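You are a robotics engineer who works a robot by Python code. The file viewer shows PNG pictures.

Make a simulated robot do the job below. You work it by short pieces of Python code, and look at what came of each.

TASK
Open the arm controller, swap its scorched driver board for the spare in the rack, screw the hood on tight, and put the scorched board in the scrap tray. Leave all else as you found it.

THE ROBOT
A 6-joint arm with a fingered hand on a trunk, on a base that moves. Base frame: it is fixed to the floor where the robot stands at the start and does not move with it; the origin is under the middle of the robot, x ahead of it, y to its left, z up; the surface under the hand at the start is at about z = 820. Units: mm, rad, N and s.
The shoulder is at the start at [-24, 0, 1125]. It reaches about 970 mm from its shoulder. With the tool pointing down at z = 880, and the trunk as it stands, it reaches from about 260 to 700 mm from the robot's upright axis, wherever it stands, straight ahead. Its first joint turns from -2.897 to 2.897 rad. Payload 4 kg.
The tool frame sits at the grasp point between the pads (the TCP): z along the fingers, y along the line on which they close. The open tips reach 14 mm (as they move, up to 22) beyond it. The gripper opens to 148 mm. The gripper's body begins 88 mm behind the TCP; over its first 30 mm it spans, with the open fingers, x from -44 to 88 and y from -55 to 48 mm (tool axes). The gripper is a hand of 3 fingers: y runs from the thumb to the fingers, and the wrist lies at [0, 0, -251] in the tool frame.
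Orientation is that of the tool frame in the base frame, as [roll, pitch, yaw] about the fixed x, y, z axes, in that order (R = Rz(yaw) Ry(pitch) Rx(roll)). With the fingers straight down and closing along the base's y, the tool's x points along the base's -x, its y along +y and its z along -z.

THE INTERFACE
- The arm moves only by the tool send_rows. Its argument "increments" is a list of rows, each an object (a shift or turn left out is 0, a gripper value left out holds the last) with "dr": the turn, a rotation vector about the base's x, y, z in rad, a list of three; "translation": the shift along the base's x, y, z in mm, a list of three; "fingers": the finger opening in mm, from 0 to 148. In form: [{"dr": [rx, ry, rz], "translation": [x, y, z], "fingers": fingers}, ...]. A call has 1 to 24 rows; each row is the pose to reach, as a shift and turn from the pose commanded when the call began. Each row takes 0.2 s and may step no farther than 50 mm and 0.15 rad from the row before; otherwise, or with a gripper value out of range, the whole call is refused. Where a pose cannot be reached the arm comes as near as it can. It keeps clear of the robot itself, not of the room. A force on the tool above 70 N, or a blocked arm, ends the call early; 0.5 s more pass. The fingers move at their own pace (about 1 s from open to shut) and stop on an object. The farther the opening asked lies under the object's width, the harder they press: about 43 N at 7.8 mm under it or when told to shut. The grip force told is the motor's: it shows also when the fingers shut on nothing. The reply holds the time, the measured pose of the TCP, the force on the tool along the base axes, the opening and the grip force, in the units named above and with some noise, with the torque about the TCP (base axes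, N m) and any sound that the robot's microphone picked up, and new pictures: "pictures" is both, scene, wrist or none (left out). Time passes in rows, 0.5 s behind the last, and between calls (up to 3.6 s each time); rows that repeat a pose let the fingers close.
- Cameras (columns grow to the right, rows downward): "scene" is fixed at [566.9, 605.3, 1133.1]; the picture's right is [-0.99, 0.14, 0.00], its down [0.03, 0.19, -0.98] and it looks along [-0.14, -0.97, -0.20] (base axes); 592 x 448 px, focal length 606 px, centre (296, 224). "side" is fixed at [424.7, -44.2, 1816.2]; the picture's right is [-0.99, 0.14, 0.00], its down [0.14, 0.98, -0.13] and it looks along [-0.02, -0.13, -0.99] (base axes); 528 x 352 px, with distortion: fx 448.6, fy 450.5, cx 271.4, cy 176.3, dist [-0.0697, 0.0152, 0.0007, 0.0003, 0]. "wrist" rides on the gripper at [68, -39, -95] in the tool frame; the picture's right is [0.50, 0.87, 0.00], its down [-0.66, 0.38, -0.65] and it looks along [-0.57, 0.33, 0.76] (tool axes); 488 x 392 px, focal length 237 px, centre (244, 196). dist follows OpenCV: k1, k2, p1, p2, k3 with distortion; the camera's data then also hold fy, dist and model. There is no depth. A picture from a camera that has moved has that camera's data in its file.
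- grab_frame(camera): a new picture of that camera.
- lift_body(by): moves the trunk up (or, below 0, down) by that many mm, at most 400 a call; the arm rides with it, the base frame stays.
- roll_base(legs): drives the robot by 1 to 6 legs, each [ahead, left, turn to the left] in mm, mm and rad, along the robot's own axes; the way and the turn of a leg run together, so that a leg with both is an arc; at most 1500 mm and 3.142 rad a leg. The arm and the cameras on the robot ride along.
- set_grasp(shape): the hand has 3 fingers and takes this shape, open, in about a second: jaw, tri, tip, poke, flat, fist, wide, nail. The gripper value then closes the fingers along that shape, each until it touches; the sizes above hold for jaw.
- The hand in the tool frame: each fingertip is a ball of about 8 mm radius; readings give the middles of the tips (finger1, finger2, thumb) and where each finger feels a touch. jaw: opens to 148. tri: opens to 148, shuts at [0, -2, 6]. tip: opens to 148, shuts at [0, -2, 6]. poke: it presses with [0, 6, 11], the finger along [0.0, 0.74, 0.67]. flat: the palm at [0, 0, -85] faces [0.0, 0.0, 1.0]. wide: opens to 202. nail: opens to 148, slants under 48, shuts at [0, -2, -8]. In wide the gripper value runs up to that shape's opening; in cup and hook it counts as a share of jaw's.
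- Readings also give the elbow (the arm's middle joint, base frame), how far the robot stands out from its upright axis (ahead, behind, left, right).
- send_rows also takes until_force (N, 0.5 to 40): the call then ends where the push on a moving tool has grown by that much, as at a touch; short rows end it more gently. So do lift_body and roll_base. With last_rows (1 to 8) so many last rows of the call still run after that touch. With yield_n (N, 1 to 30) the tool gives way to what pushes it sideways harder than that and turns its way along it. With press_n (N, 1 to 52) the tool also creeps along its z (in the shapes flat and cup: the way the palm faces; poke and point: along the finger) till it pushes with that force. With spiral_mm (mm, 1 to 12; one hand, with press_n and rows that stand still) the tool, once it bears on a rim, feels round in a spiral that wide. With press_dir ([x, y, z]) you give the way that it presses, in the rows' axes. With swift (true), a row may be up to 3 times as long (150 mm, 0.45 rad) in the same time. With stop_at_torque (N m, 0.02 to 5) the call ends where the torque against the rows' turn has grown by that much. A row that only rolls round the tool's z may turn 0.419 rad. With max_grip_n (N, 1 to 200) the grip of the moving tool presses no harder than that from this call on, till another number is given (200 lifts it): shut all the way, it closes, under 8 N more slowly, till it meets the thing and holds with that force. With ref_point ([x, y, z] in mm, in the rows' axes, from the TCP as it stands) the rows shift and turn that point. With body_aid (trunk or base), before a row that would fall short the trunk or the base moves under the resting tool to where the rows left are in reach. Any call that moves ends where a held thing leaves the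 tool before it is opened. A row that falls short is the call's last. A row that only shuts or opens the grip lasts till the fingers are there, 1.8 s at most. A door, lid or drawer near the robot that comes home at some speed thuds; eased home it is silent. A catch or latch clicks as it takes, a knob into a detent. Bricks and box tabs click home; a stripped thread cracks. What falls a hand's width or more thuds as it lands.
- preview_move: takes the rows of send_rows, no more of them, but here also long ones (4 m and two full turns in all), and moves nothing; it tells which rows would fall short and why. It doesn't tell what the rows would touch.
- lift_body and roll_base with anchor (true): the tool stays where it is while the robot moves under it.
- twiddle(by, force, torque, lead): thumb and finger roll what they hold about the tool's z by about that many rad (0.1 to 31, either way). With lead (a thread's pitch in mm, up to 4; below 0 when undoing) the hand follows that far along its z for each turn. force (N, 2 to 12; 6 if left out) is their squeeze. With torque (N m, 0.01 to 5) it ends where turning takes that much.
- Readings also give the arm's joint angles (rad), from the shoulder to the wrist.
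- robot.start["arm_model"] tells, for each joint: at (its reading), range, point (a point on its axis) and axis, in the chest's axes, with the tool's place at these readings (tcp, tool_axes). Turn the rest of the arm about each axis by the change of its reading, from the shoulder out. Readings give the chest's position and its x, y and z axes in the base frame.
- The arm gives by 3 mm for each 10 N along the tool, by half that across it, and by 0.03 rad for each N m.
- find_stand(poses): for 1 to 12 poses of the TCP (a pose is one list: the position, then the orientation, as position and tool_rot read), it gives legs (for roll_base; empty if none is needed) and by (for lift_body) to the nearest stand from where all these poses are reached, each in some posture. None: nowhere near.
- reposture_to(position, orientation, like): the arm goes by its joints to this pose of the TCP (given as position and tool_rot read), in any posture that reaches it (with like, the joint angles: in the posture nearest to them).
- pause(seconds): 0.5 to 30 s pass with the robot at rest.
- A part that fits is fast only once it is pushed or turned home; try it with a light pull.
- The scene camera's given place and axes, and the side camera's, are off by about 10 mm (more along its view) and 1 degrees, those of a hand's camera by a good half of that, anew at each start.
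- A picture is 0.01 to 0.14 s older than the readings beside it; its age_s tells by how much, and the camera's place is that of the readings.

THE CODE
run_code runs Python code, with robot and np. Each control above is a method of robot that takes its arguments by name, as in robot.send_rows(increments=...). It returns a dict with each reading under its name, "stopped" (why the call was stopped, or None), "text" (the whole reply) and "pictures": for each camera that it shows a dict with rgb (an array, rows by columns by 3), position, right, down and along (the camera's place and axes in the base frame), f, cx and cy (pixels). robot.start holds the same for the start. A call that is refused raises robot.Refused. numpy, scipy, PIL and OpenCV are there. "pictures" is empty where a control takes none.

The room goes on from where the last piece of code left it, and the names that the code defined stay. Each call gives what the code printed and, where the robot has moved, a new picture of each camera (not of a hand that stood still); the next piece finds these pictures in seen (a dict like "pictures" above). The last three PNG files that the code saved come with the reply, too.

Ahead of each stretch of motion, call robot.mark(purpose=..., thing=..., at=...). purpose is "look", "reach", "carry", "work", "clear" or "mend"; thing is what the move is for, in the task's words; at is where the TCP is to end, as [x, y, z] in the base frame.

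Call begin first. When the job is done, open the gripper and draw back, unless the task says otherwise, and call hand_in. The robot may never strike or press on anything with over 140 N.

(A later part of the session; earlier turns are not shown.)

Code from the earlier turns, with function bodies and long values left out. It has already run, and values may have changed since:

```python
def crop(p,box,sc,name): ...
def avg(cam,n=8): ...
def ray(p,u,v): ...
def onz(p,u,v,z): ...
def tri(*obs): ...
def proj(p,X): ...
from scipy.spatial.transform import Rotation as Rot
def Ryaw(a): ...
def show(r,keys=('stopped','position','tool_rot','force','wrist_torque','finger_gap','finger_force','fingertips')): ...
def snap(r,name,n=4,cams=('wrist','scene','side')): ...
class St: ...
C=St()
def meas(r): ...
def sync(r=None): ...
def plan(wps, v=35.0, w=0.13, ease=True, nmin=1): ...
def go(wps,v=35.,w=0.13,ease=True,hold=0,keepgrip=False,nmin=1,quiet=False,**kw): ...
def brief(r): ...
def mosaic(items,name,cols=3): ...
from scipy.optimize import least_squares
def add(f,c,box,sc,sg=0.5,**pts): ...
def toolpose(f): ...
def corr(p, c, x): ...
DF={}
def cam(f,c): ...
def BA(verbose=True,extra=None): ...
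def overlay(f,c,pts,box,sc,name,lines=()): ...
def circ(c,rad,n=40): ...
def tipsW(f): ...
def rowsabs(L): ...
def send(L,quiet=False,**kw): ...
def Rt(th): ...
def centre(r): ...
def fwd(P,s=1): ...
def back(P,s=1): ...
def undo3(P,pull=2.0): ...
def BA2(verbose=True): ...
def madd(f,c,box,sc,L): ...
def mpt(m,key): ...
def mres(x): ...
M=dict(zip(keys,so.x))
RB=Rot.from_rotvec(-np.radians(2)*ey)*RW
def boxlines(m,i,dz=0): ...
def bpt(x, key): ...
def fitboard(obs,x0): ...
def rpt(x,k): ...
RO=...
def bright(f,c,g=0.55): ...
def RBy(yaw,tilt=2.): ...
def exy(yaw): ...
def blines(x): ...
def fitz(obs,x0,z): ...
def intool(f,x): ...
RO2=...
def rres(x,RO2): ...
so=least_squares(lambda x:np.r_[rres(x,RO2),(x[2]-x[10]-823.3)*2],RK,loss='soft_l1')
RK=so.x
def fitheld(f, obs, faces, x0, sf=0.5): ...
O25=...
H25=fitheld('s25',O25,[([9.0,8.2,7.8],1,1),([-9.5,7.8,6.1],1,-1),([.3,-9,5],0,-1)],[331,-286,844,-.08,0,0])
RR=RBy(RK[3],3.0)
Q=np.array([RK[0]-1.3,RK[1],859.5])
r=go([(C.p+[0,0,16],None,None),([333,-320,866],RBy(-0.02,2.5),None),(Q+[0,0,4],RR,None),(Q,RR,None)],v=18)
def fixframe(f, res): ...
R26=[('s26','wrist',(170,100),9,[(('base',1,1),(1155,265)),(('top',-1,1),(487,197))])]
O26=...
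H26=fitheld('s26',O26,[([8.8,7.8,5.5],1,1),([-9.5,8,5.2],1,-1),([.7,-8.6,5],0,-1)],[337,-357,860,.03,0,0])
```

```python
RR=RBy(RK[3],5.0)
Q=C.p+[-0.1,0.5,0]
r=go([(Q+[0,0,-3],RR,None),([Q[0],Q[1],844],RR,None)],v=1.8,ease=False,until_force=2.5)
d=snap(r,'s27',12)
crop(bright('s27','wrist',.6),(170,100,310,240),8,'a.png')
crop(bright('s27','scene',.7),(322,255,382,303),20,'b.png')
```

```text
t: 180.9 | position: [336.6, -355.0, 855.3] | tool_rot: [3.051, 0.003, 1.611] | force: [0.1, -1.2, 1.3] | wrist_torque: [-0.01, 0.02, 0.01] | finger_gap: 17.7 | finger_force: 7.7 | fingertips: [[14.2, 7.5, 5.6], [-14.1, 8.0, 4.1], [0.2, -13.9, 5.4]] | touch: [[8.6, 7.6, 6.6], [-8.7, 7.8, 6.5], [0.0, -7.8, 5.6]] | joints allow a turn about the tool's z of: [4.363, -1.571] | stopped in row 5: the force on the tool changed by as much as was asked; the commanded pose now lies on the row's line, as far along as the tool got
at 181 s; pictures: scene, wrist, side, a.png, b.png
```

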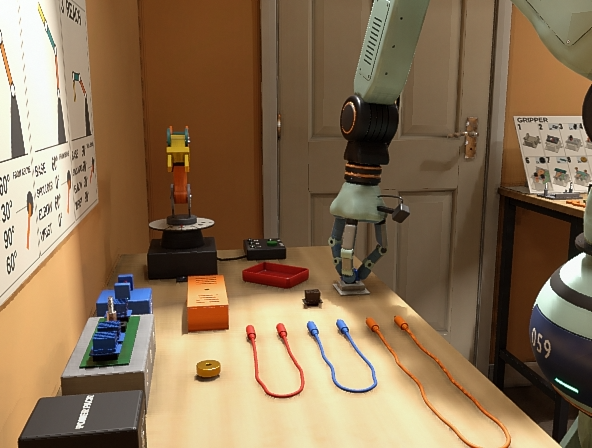

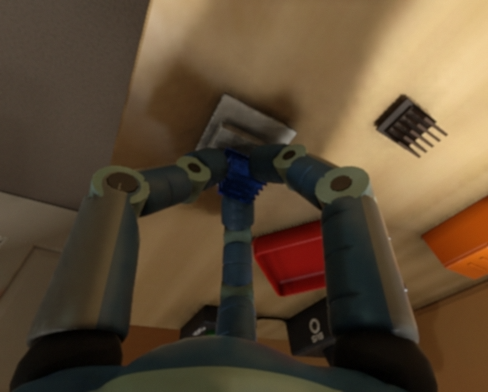

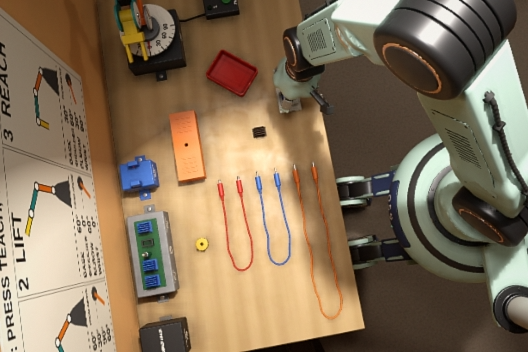

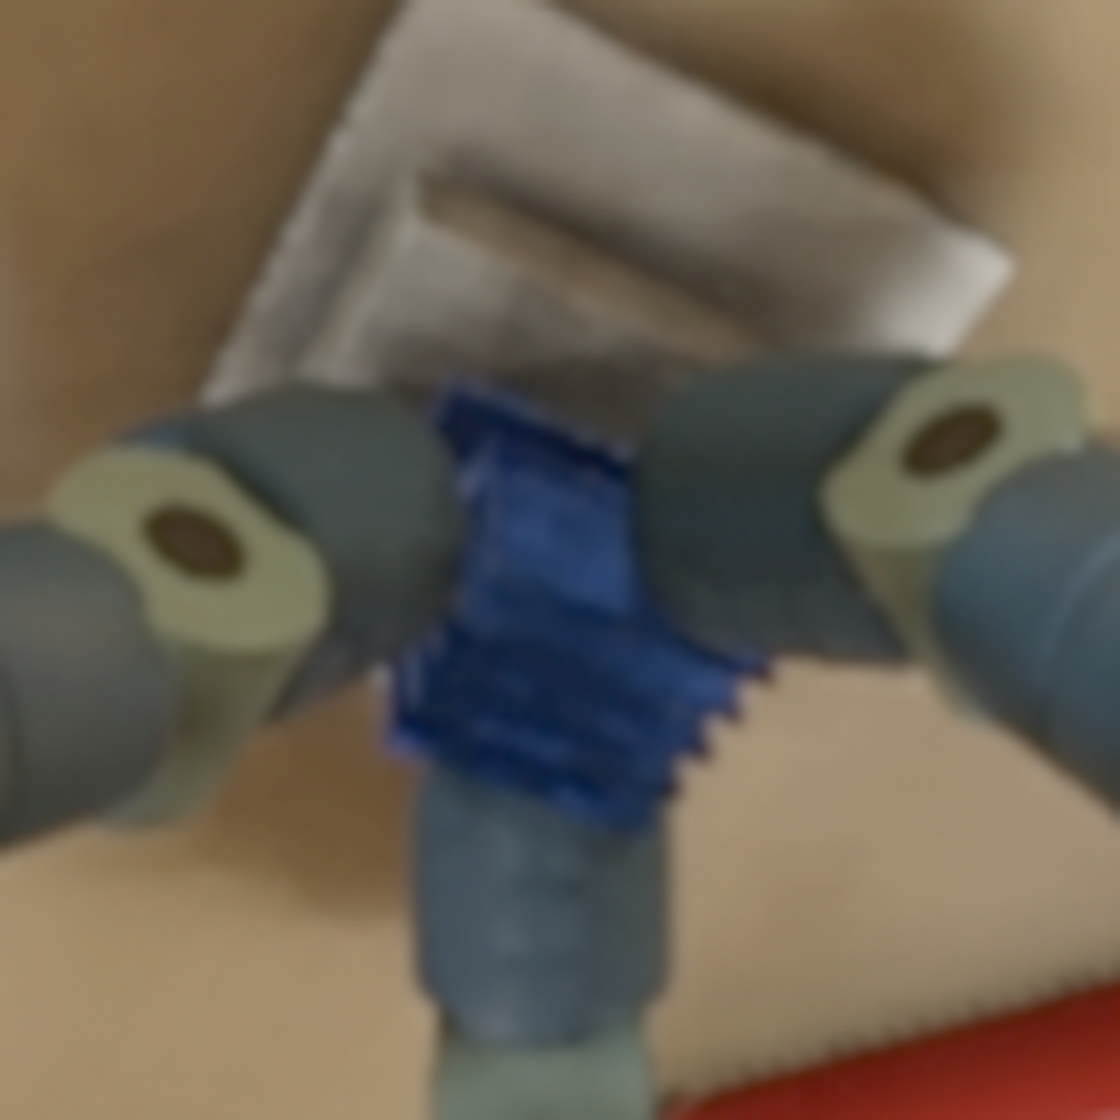

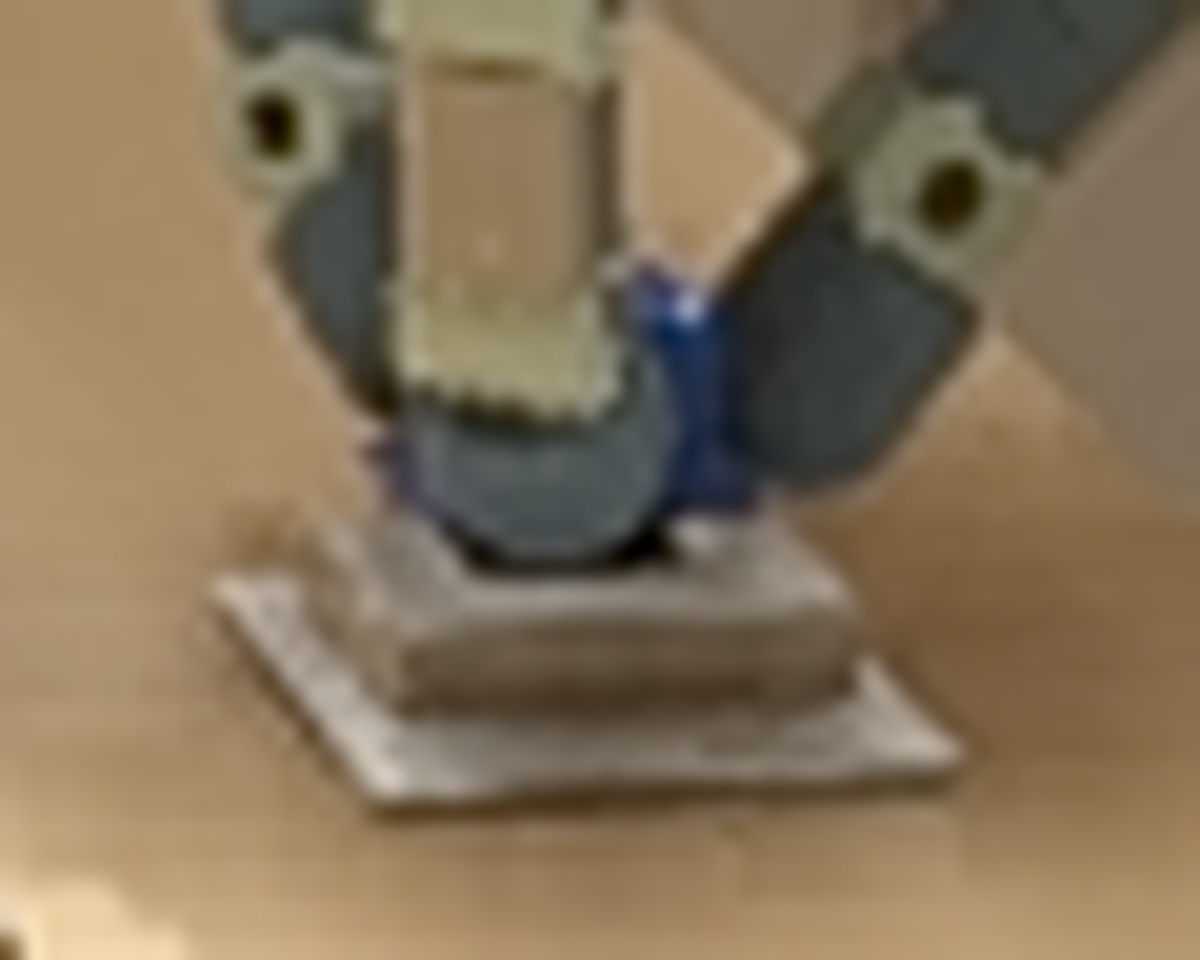

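```python
crop(bright('s27','wrist',.6),(200,75,310,215),10,'a.png')
R27=[('s27','wrist',(170,100),8,[(('base',1,1),(1017,268)),(('top',-1,1),(412,215))])]
print(rres(RK,R27), proj(cam('s27','wrist'),rpt(RK,('base',-1,1))))
O27=[('s27','wrist',(170,100),8,[(('hs',-1,-1),(385,745)),(('hs',1,-1),(648,833)),(('hs',1,1),(780,670)),(('pcb',-1,1),(456,380))]),
('s27','scene',(322,255),20,[(('pcb',-1,1),(765,500)),(('pcb',1,-1),(365,452)),(('hs',-1,-1),(660,262))])]
H27=fitheld('s27',O27,[([8.6,7.6,6.6],1,1),([-8.9,7.8,6.5],1,-1),([0,-8.2,5.6],0,-1)],[337,-357,855,.03,0,0])
print('plug',np.mean([bpt(H27,('plug',a,b)) for a in(1,-1) for b in (1,-1)],0),RK[:4])
```

```text
[-1.6058  2.162  -0.5679  2.2062] [223.8555  96.557 ]
held [ 338.519 -355.433  855.901    0.056    0.01     0.011] sd [0.261 0.293 0.368 0.022 0.029 0.027] rms 0.46 in tool [-0.51  1.95 -0.43]
plug [ 338.2732 -355.2119  834.404 ] [ 337.9222 -357.0236  832.0267    0.0371]
at 181 s; pictures: a.png
```

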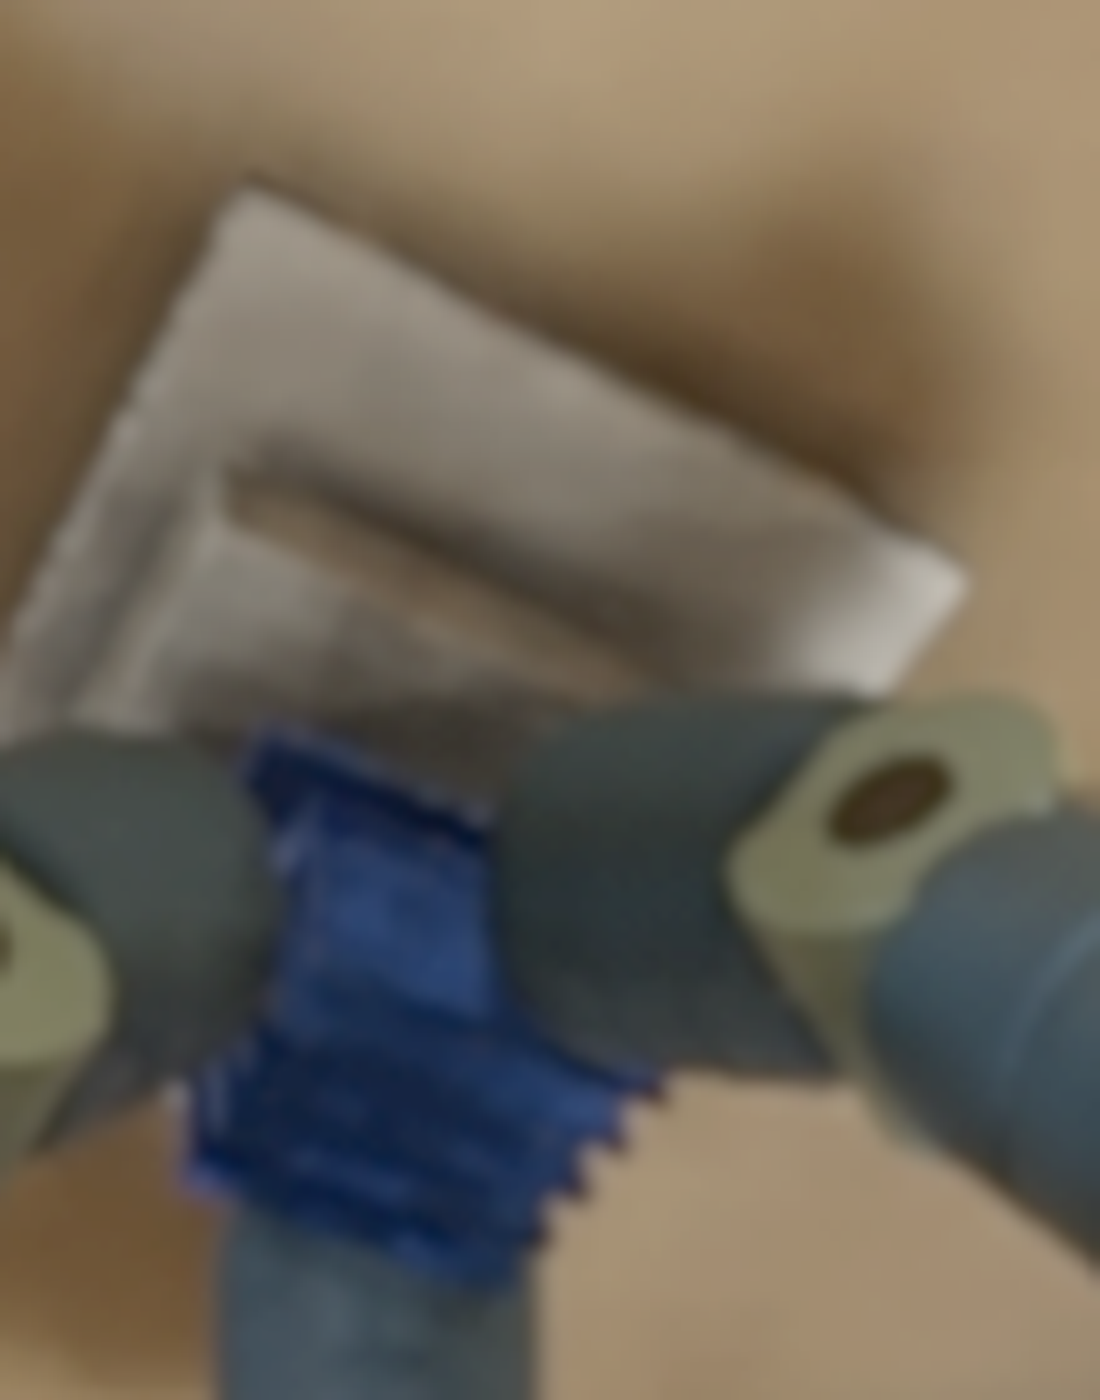

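```python
robot.mark(purpose='work',thing='spare driver board',at=[336.6,-356.5,849])
r=send([(C.p,C.R,None)]*3,press_n=5,spiral_mm=2.5,press_dir=[0,0,-1],max_grip_n=13)
d=snap(r,'s28',12)
crop(bright('s28','wrist',.6),(170,100,310,240),8,'a.png')
crop(bright('s28','scene',.7),(322,255,382,303),20,'b.png')
```

```text
t: 188.4 | position: [333.8, -353.6, 848.7] | tool_rot: [3.056, -0.006, 1.614] | force: [-0.2, -0.2, 0.8] | mean force: [-0.8, -0.06, 2.34] | wrist_torque: [0.01, 0.02, -0.03] | finger_gap: 17.5 | finger_force: 13.3 | fingertips: [[14.2, 7.5, 5.6], [-14.1, 9.4, 4.9], [0.3, -13.1, 5.2]] | touch: [[9.1, 8.7, 5.3], [-9.1, 8.7, 5.0], [-0.2, -8.1, 6.0]] | joints allow a turn about the tool's z of: [4.363, -1.571] | the tool went since the first touch: [-1.7, 1.5, -5.8] | stopped in row 3: it sank and bears again, or is held from two sides; the commanded pose is now the measured one
at 188 s; pictures: scene, wrist, side, a.png, b.png
```

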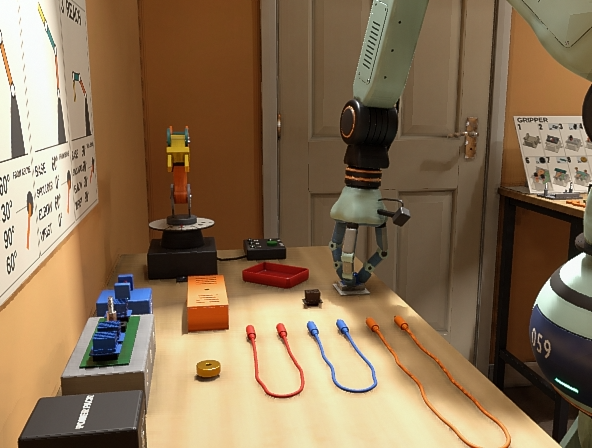

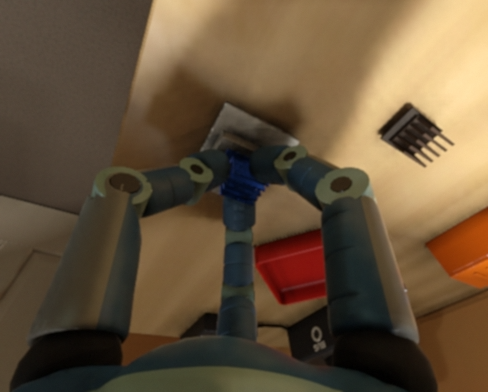

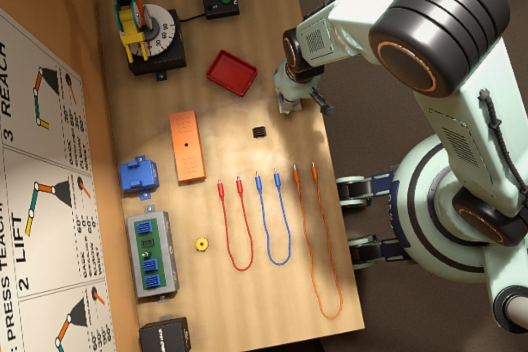

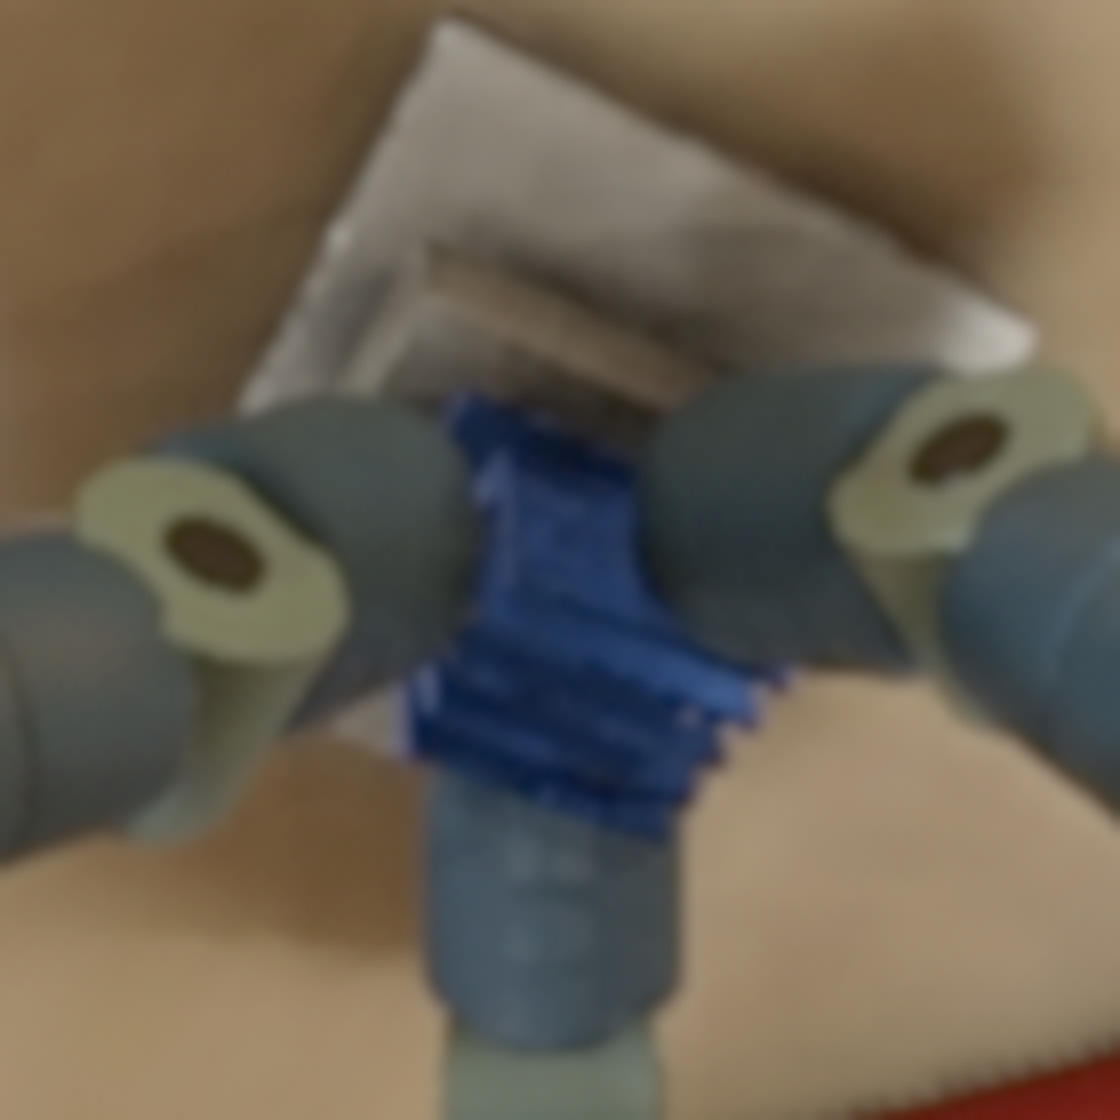

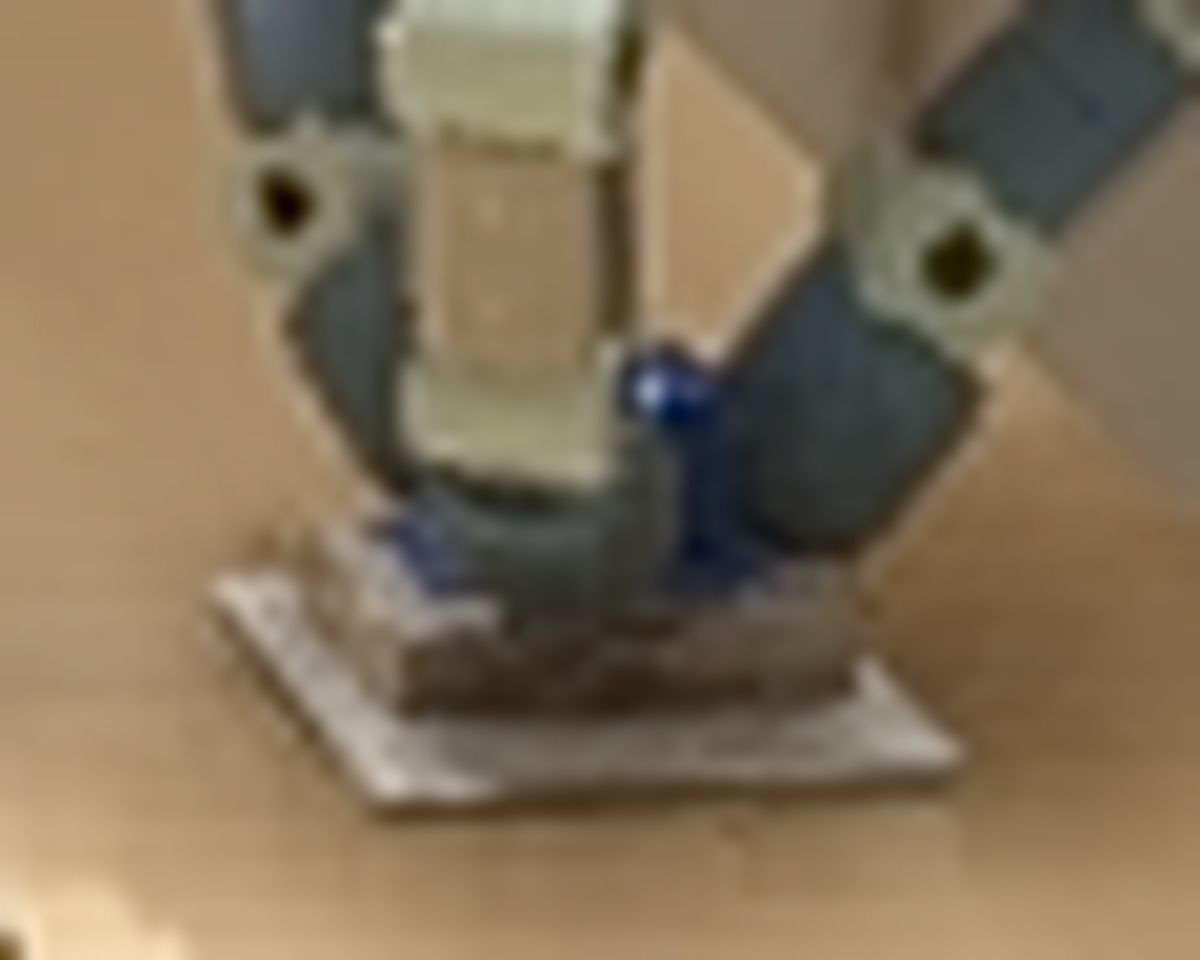

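```python
RR=RBy(RK[3],2.0); Q=np.array([347.6,-354.0,850.0])
robot.mark(purpose='reach',thing='spare driver board',at=Q.tolist())
p0,R0=C.p.copy(),C.R
r=send([(p0,R0,54),(p0+(Q-p0)*.4+[0,0,1.5],RBy(RK[3],3.5),54),(Q+[-2,0,0.8],RR,54),(Q,RR,54)],max_grip_n=3)
d=snap(r,'s29',12)
crop(bright('s29','wrist',.55),(160,85,300,225),9,'a.png')
crop(bright('s29','scene',.7),(322,255,382,303),20,'b.png')
```

```text
t: 190.5 | position: [347.0, -354.2, 848.0] | tool_rot: [3.109, 0.002, 1.605] | force: [0.4, -0.2, 0.5] | wrist_torque: [-0.01, 0.02, 0.02] | finger_gap: 54.5 | finger_force: 0.0 | fingertips: [[30.3, 17.5, 6.6], [-30.2, 16.9, 5.0], [0.4, -35.5, 6.4]] | joints allow a turn about the tool's z of: [4.189, -1.745]
at 191 s; pictures: scene, wrist, side, a.png, b.png
```

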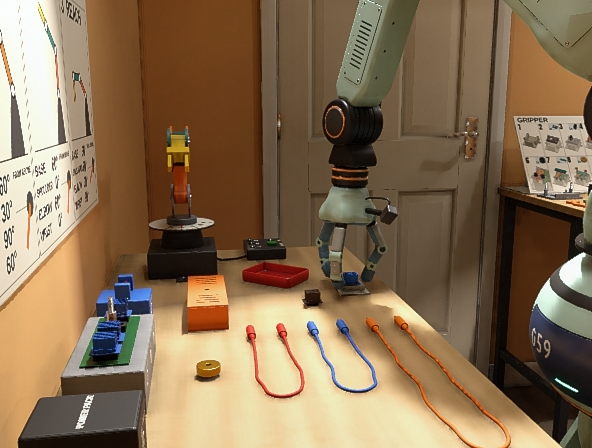

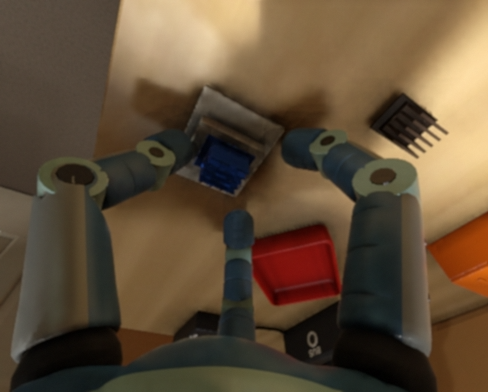

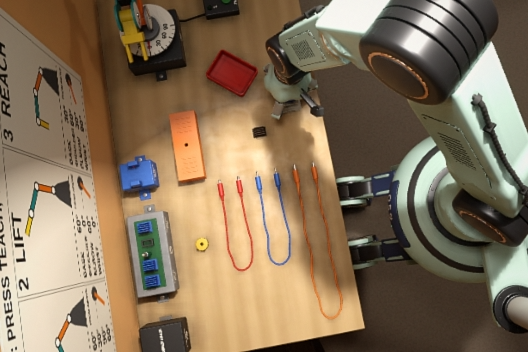

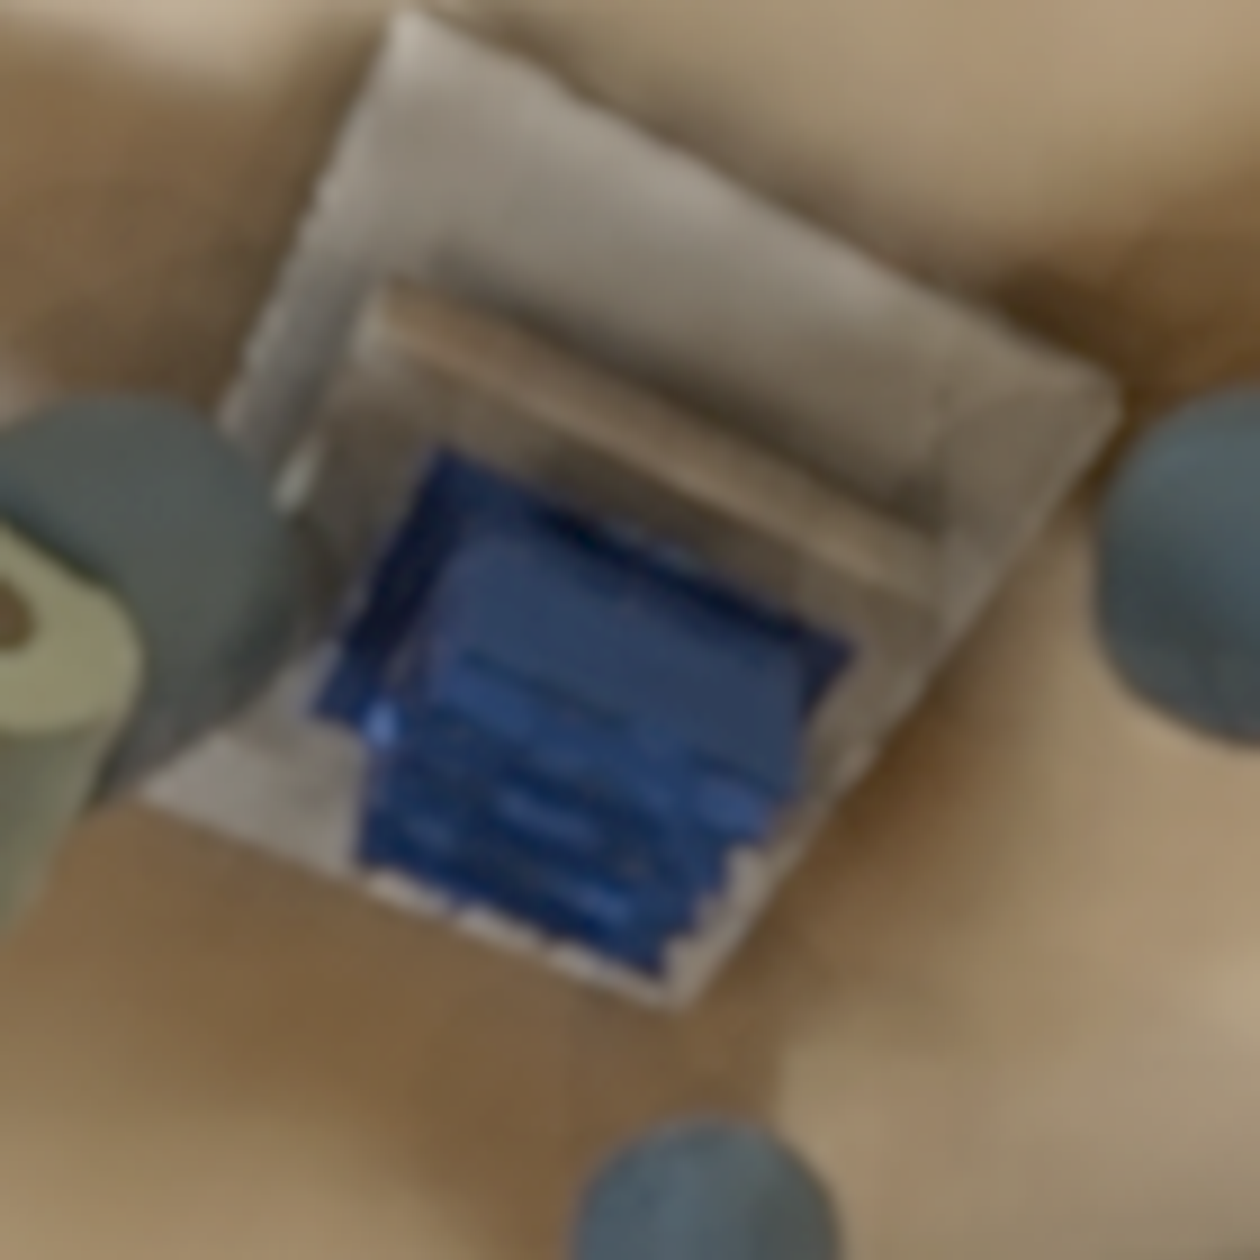

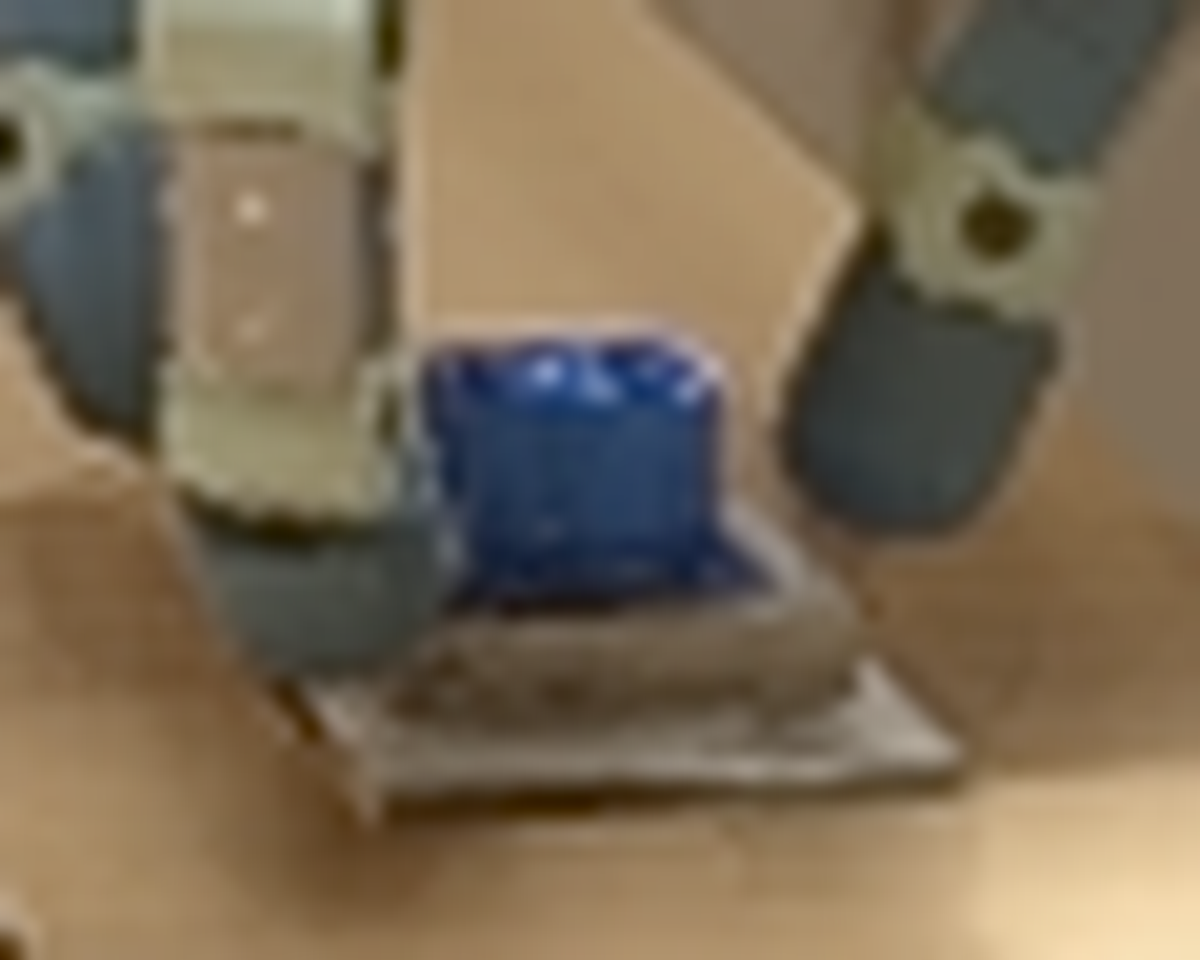

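```python
O29=[('s29','wrist',(160,85),9,[(('hs',-1,-1),(352,863)),(('hs',1,-1),(660,985)),(('hs',1,1),(802,790)),(('pcb',-1,1),(440,448)),(('pcb',1,1),(860,645)),(('pcb',-1,-1),(308,712))]),
('s29','scene',(322,255),20,[(('hs',1,-1),(420,350)),(('hs',-1,-1),(680,338)),(('pcb',-1,1),(785,582))])]
o,dd=ray(cam('s29','scene'),322+915/20,255+540/20); tb=o+dd*(-355.5-o[1])/dd[1]; print('thumb bottom',tb,'tcp z',tb[2]+15.7)
x=fitboard(O29,[337,-355,849,.03]); print(intool('s29',x))
xs=fitboard(O29[:1],[337,-355,849,.03]); print(intool('s29',xs))
for f,O,zrel in (('s29',O29[:1],x[2]-(tb[2]+15.7)),):
    p,R=toolpose(f); xx=fitz(O,x,p[2]+zrel); print(zrel,intool(f,xx))
```

```text
thumb bottom [ 308.3454 -355.5     834.4608] tcp z 850.1608067765865
board [ 338.306 -353.899  850.056    0.048] rms 0.52
(array([ 0.59, -8.61, -2.34]), np.float64(0.013))
board [ 338.821 -354.87   848.442    0.048] rms 0.44
(array([-0.39, -8.18, -0.71]), np.float64(0.014))
board [ 338.984 -355.202  847.895    0.048] rms 0.45
-0.10480580050978006 (array([-0.73, -8.04, -0.16]), np.float64(0.014))
at 191 s; pictures: none, as the robot has not moved
```

```python
Q=C.p+np.array([3.1,-0.5,0.4]); RR=RBy(RK[3]+0.006,2.0)
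r=send([(Q,RR,48),(Q,RR,0),(Q,RR,0),(Q,RR,0)],max_grip_n=6)
d=snap(r,'s30',8)
crop(bright('s30','wrist',.55),(160,85,300,225),8,'a.png')
crop(bright('s30','scene',.7),(322,255,382,303),16,'b.png')
```

```text
t: 193.3 | position: [351.3, -354.9, 849.5] | tool_rot: [3.107, 0.002, 1.616] | force: [0.0, 0.5, -1.0] | mean force: [0.37, 0.14, 0.3] | wrist_torque: [-0.01, 0.01, -0.01] | finger_gap: 24.0 | finger_force: 5.6 | fingertips: [[6.5, 2.6, 6.0], [-6.3, 3.4, 5.7], [-0.4, -30.9, 4.1]] | touch: [-, -, [0.3, -25.3, 5.2]] | joints allow a turn about the tool's z of: [4.189, -1.92]
at 193 s; pictures: scene, wrist, side, a.png, b.png
```

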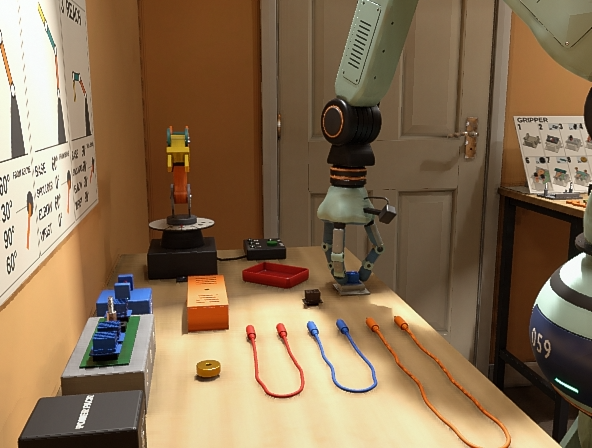

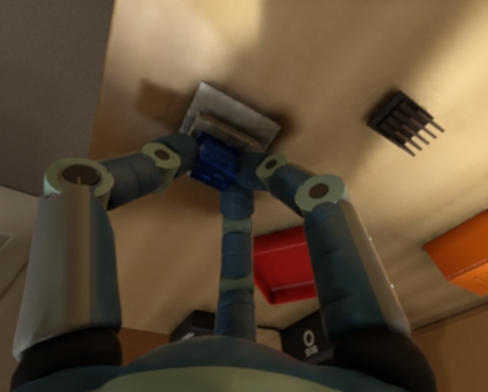

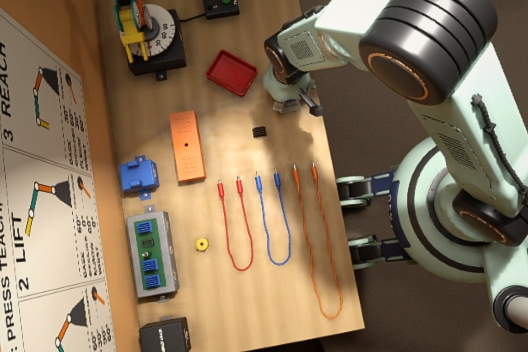

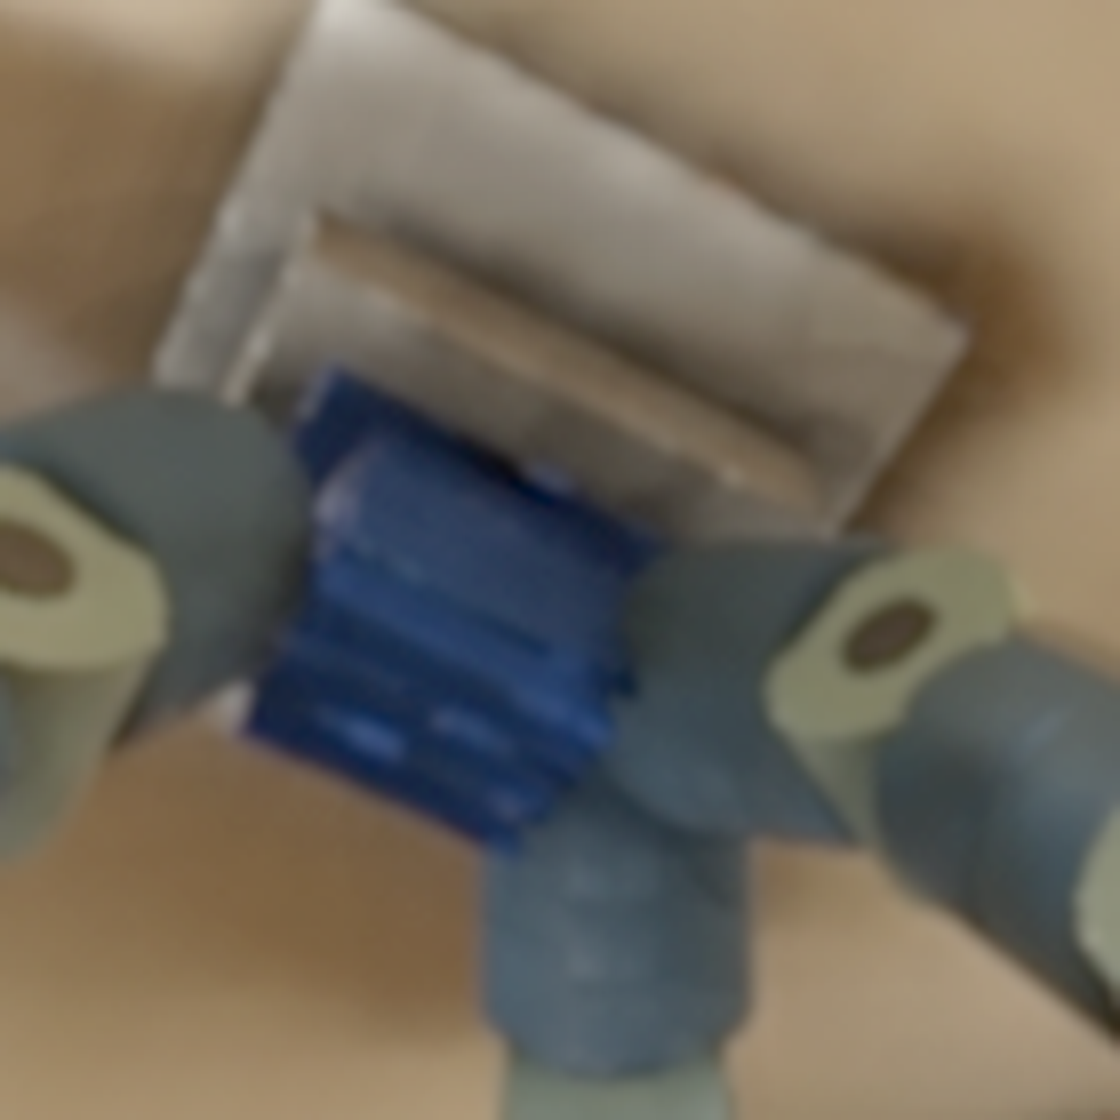

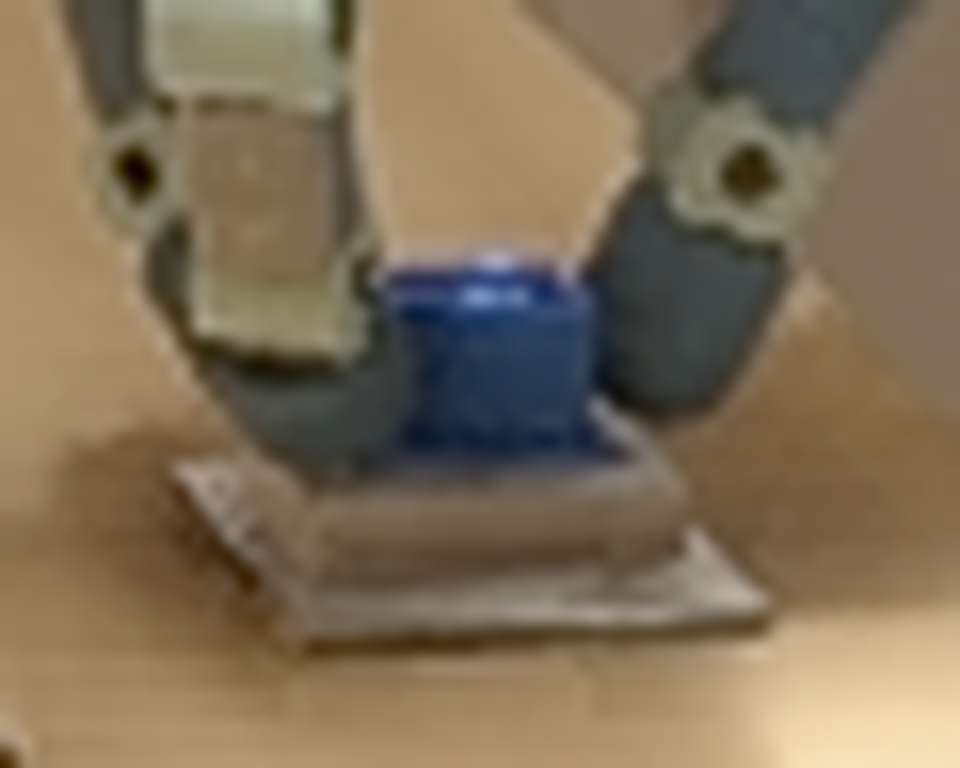

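```python
Q=C.p+np.array([-1.2,0,0])
r=send([(Q,RR,0),(Q,RR,0),(Q,RR,0)],max_grip_n=28)
robot.mark(purpose='carry',thing='spare driver board',at=[687.5,-74.2,898])
r=go([(Q+[0,0,14],None,None)],v=3,ease=False,until_force=12)
d=snap(r,'s31',12)
crop(bright('s31','wrist',.55),(160,85,300,225),8,'a.png')
crop(bright('s31','scene',.7),(322,250,382,298),20,'b.png')
```

```text
t: 194.0 | position: [349.5, -354.3, 849.8] | tool_rot: [3.107, 0.002, 1.616] | force: [-0.3, 1.3, 0.1] | mean force: [0.02, -0.03, -0.09] | wrist_torque: [0.0, -0.04, 0.02] | finger_gap: 23.9 | finger_force: 27.5 | fingertips: [[5.1, 2.4, 5.3], [-4.7, 3.1, 4.3], [-0.3, -29.4, 4.8]] | touch: [-, -, [-0.6, -23.4, 4.5]] | joints allow a turn about the tool's z of: [4.189, -1.745]
t: 195.5 | position: [350.0, -356.3, 863.4] | tool_rot: [3.107, 0.002, 1.616] | force: [-0.5, -0.9, 0.1] | wrist_torque: [-0.05, 0.0, 0.01] | finger_gap: 23.9 | finger_force: 28.1 | fingertips: [[5.1, 2.4, 5.3], [-4.7, 3.1, 4.3], [-0.3, -29.4, 4.8]] | touch: [-, -, [-0.1, -23.6, 4.2]] | joints allow a turn about the tool's z of: [4.014, -1.92]
at 196 s; pictures: scene, wrist, side, a.png, b.png
```

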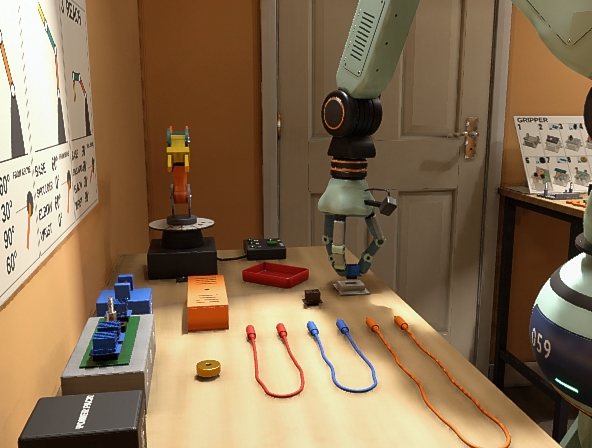

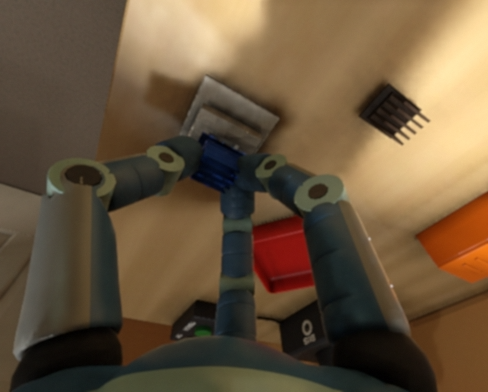

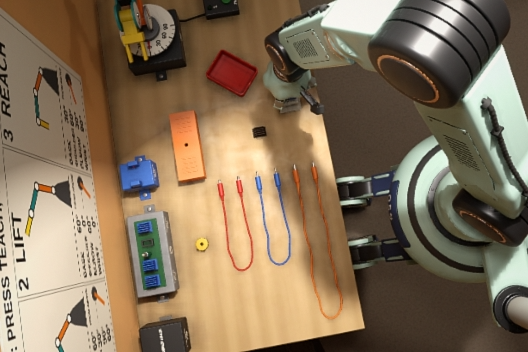

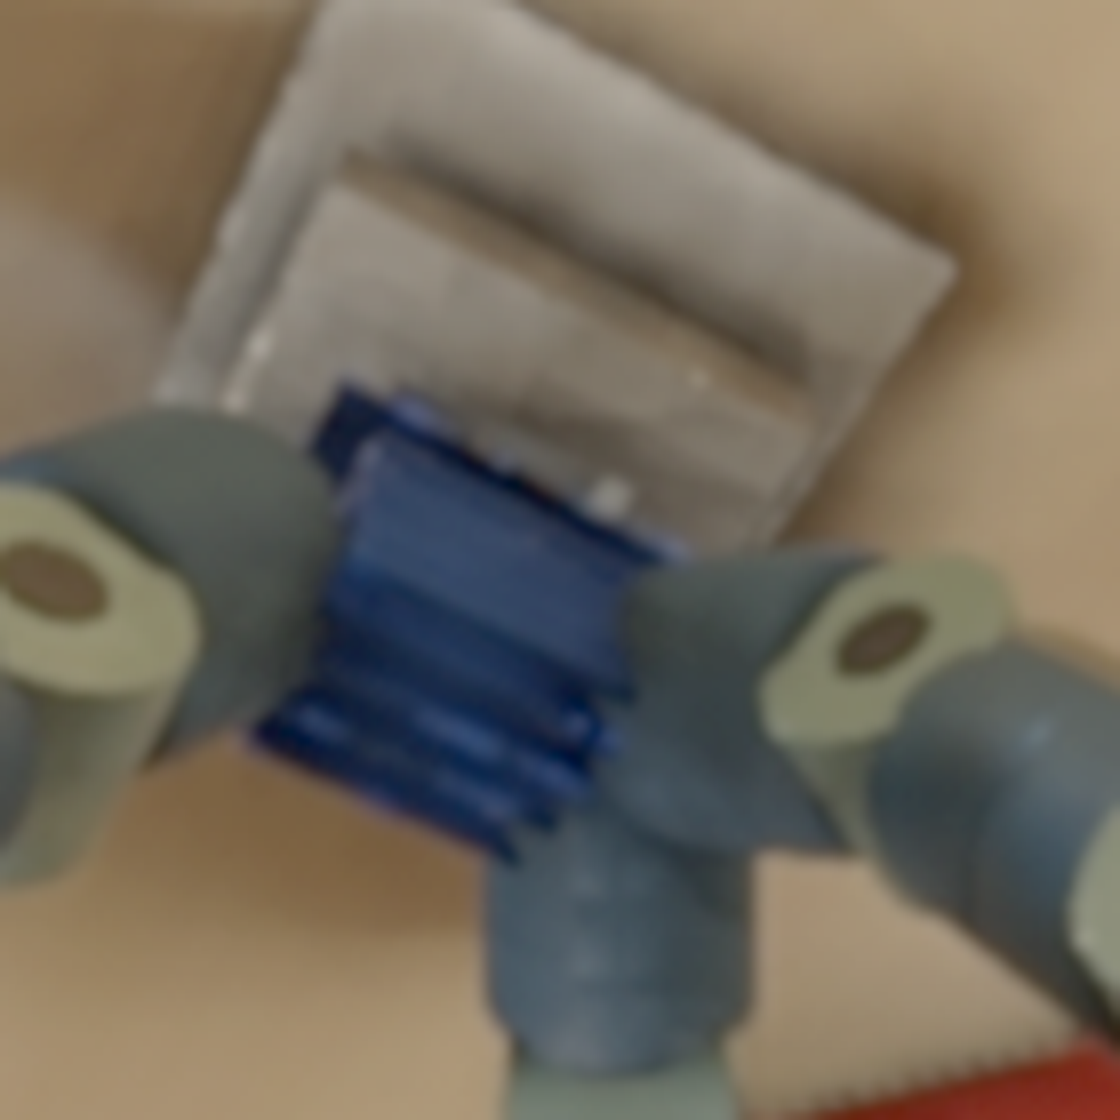

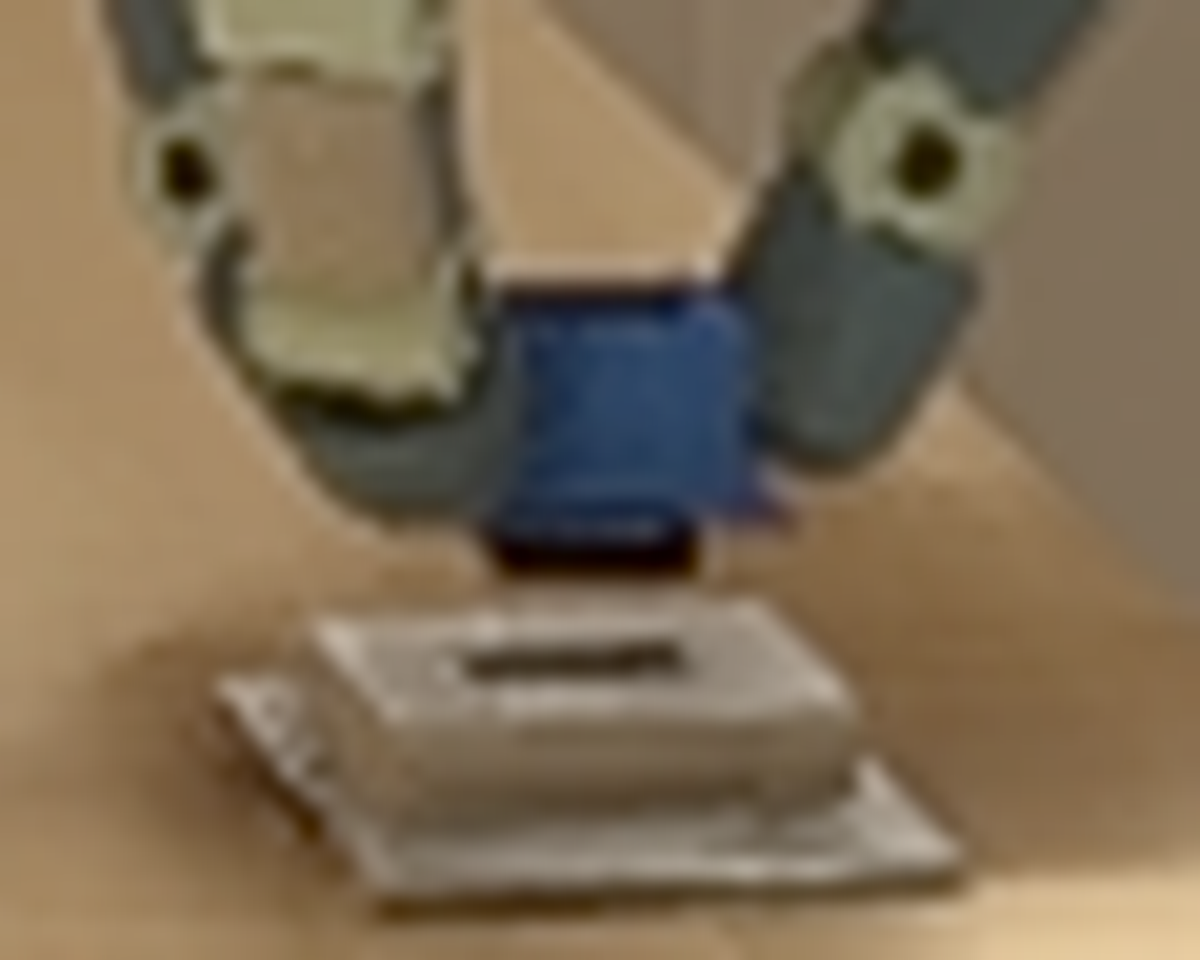

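```python
r=go([([362,-345,888],None,None),([450,-270,915],None,None),([600,-135,942],RB,None),([670,-82,944],RB,None),([688.5,-74.3,936],RB,None),([688.5,-74.3,930],RB,None)],v=36)
d=snap(r,'s32',12)
crop(bright('s32','wrist',.6),(160,70,310,220),9,'a.png')
crop(bright('s32','scene',.7),(75,265,155,365),14,'b.png')
```

```text
t: 199.0 | position: [687.2, -76.1, 929.3] | tool_rot: [3.108, 0.001, 1.608] | force: [-0.2, -0.6, 0.6] | wrist_torque: [0.02, -0.05, -0.01] | finger_gap: 23.8 | finger_force: 28.4 | fingertips: [[5.1, 2.4, 5.3], [-4.7, 3.1, 4.3], [-0.3, -29.4, 4.8]] | touch: [-, -, [0.2, -24.1, 4.8]] | joints allow a turn about the tool's z of: [2.967, -2.793]
at 199 s; pictures: scene, wrist, side, a.png, b.png
```

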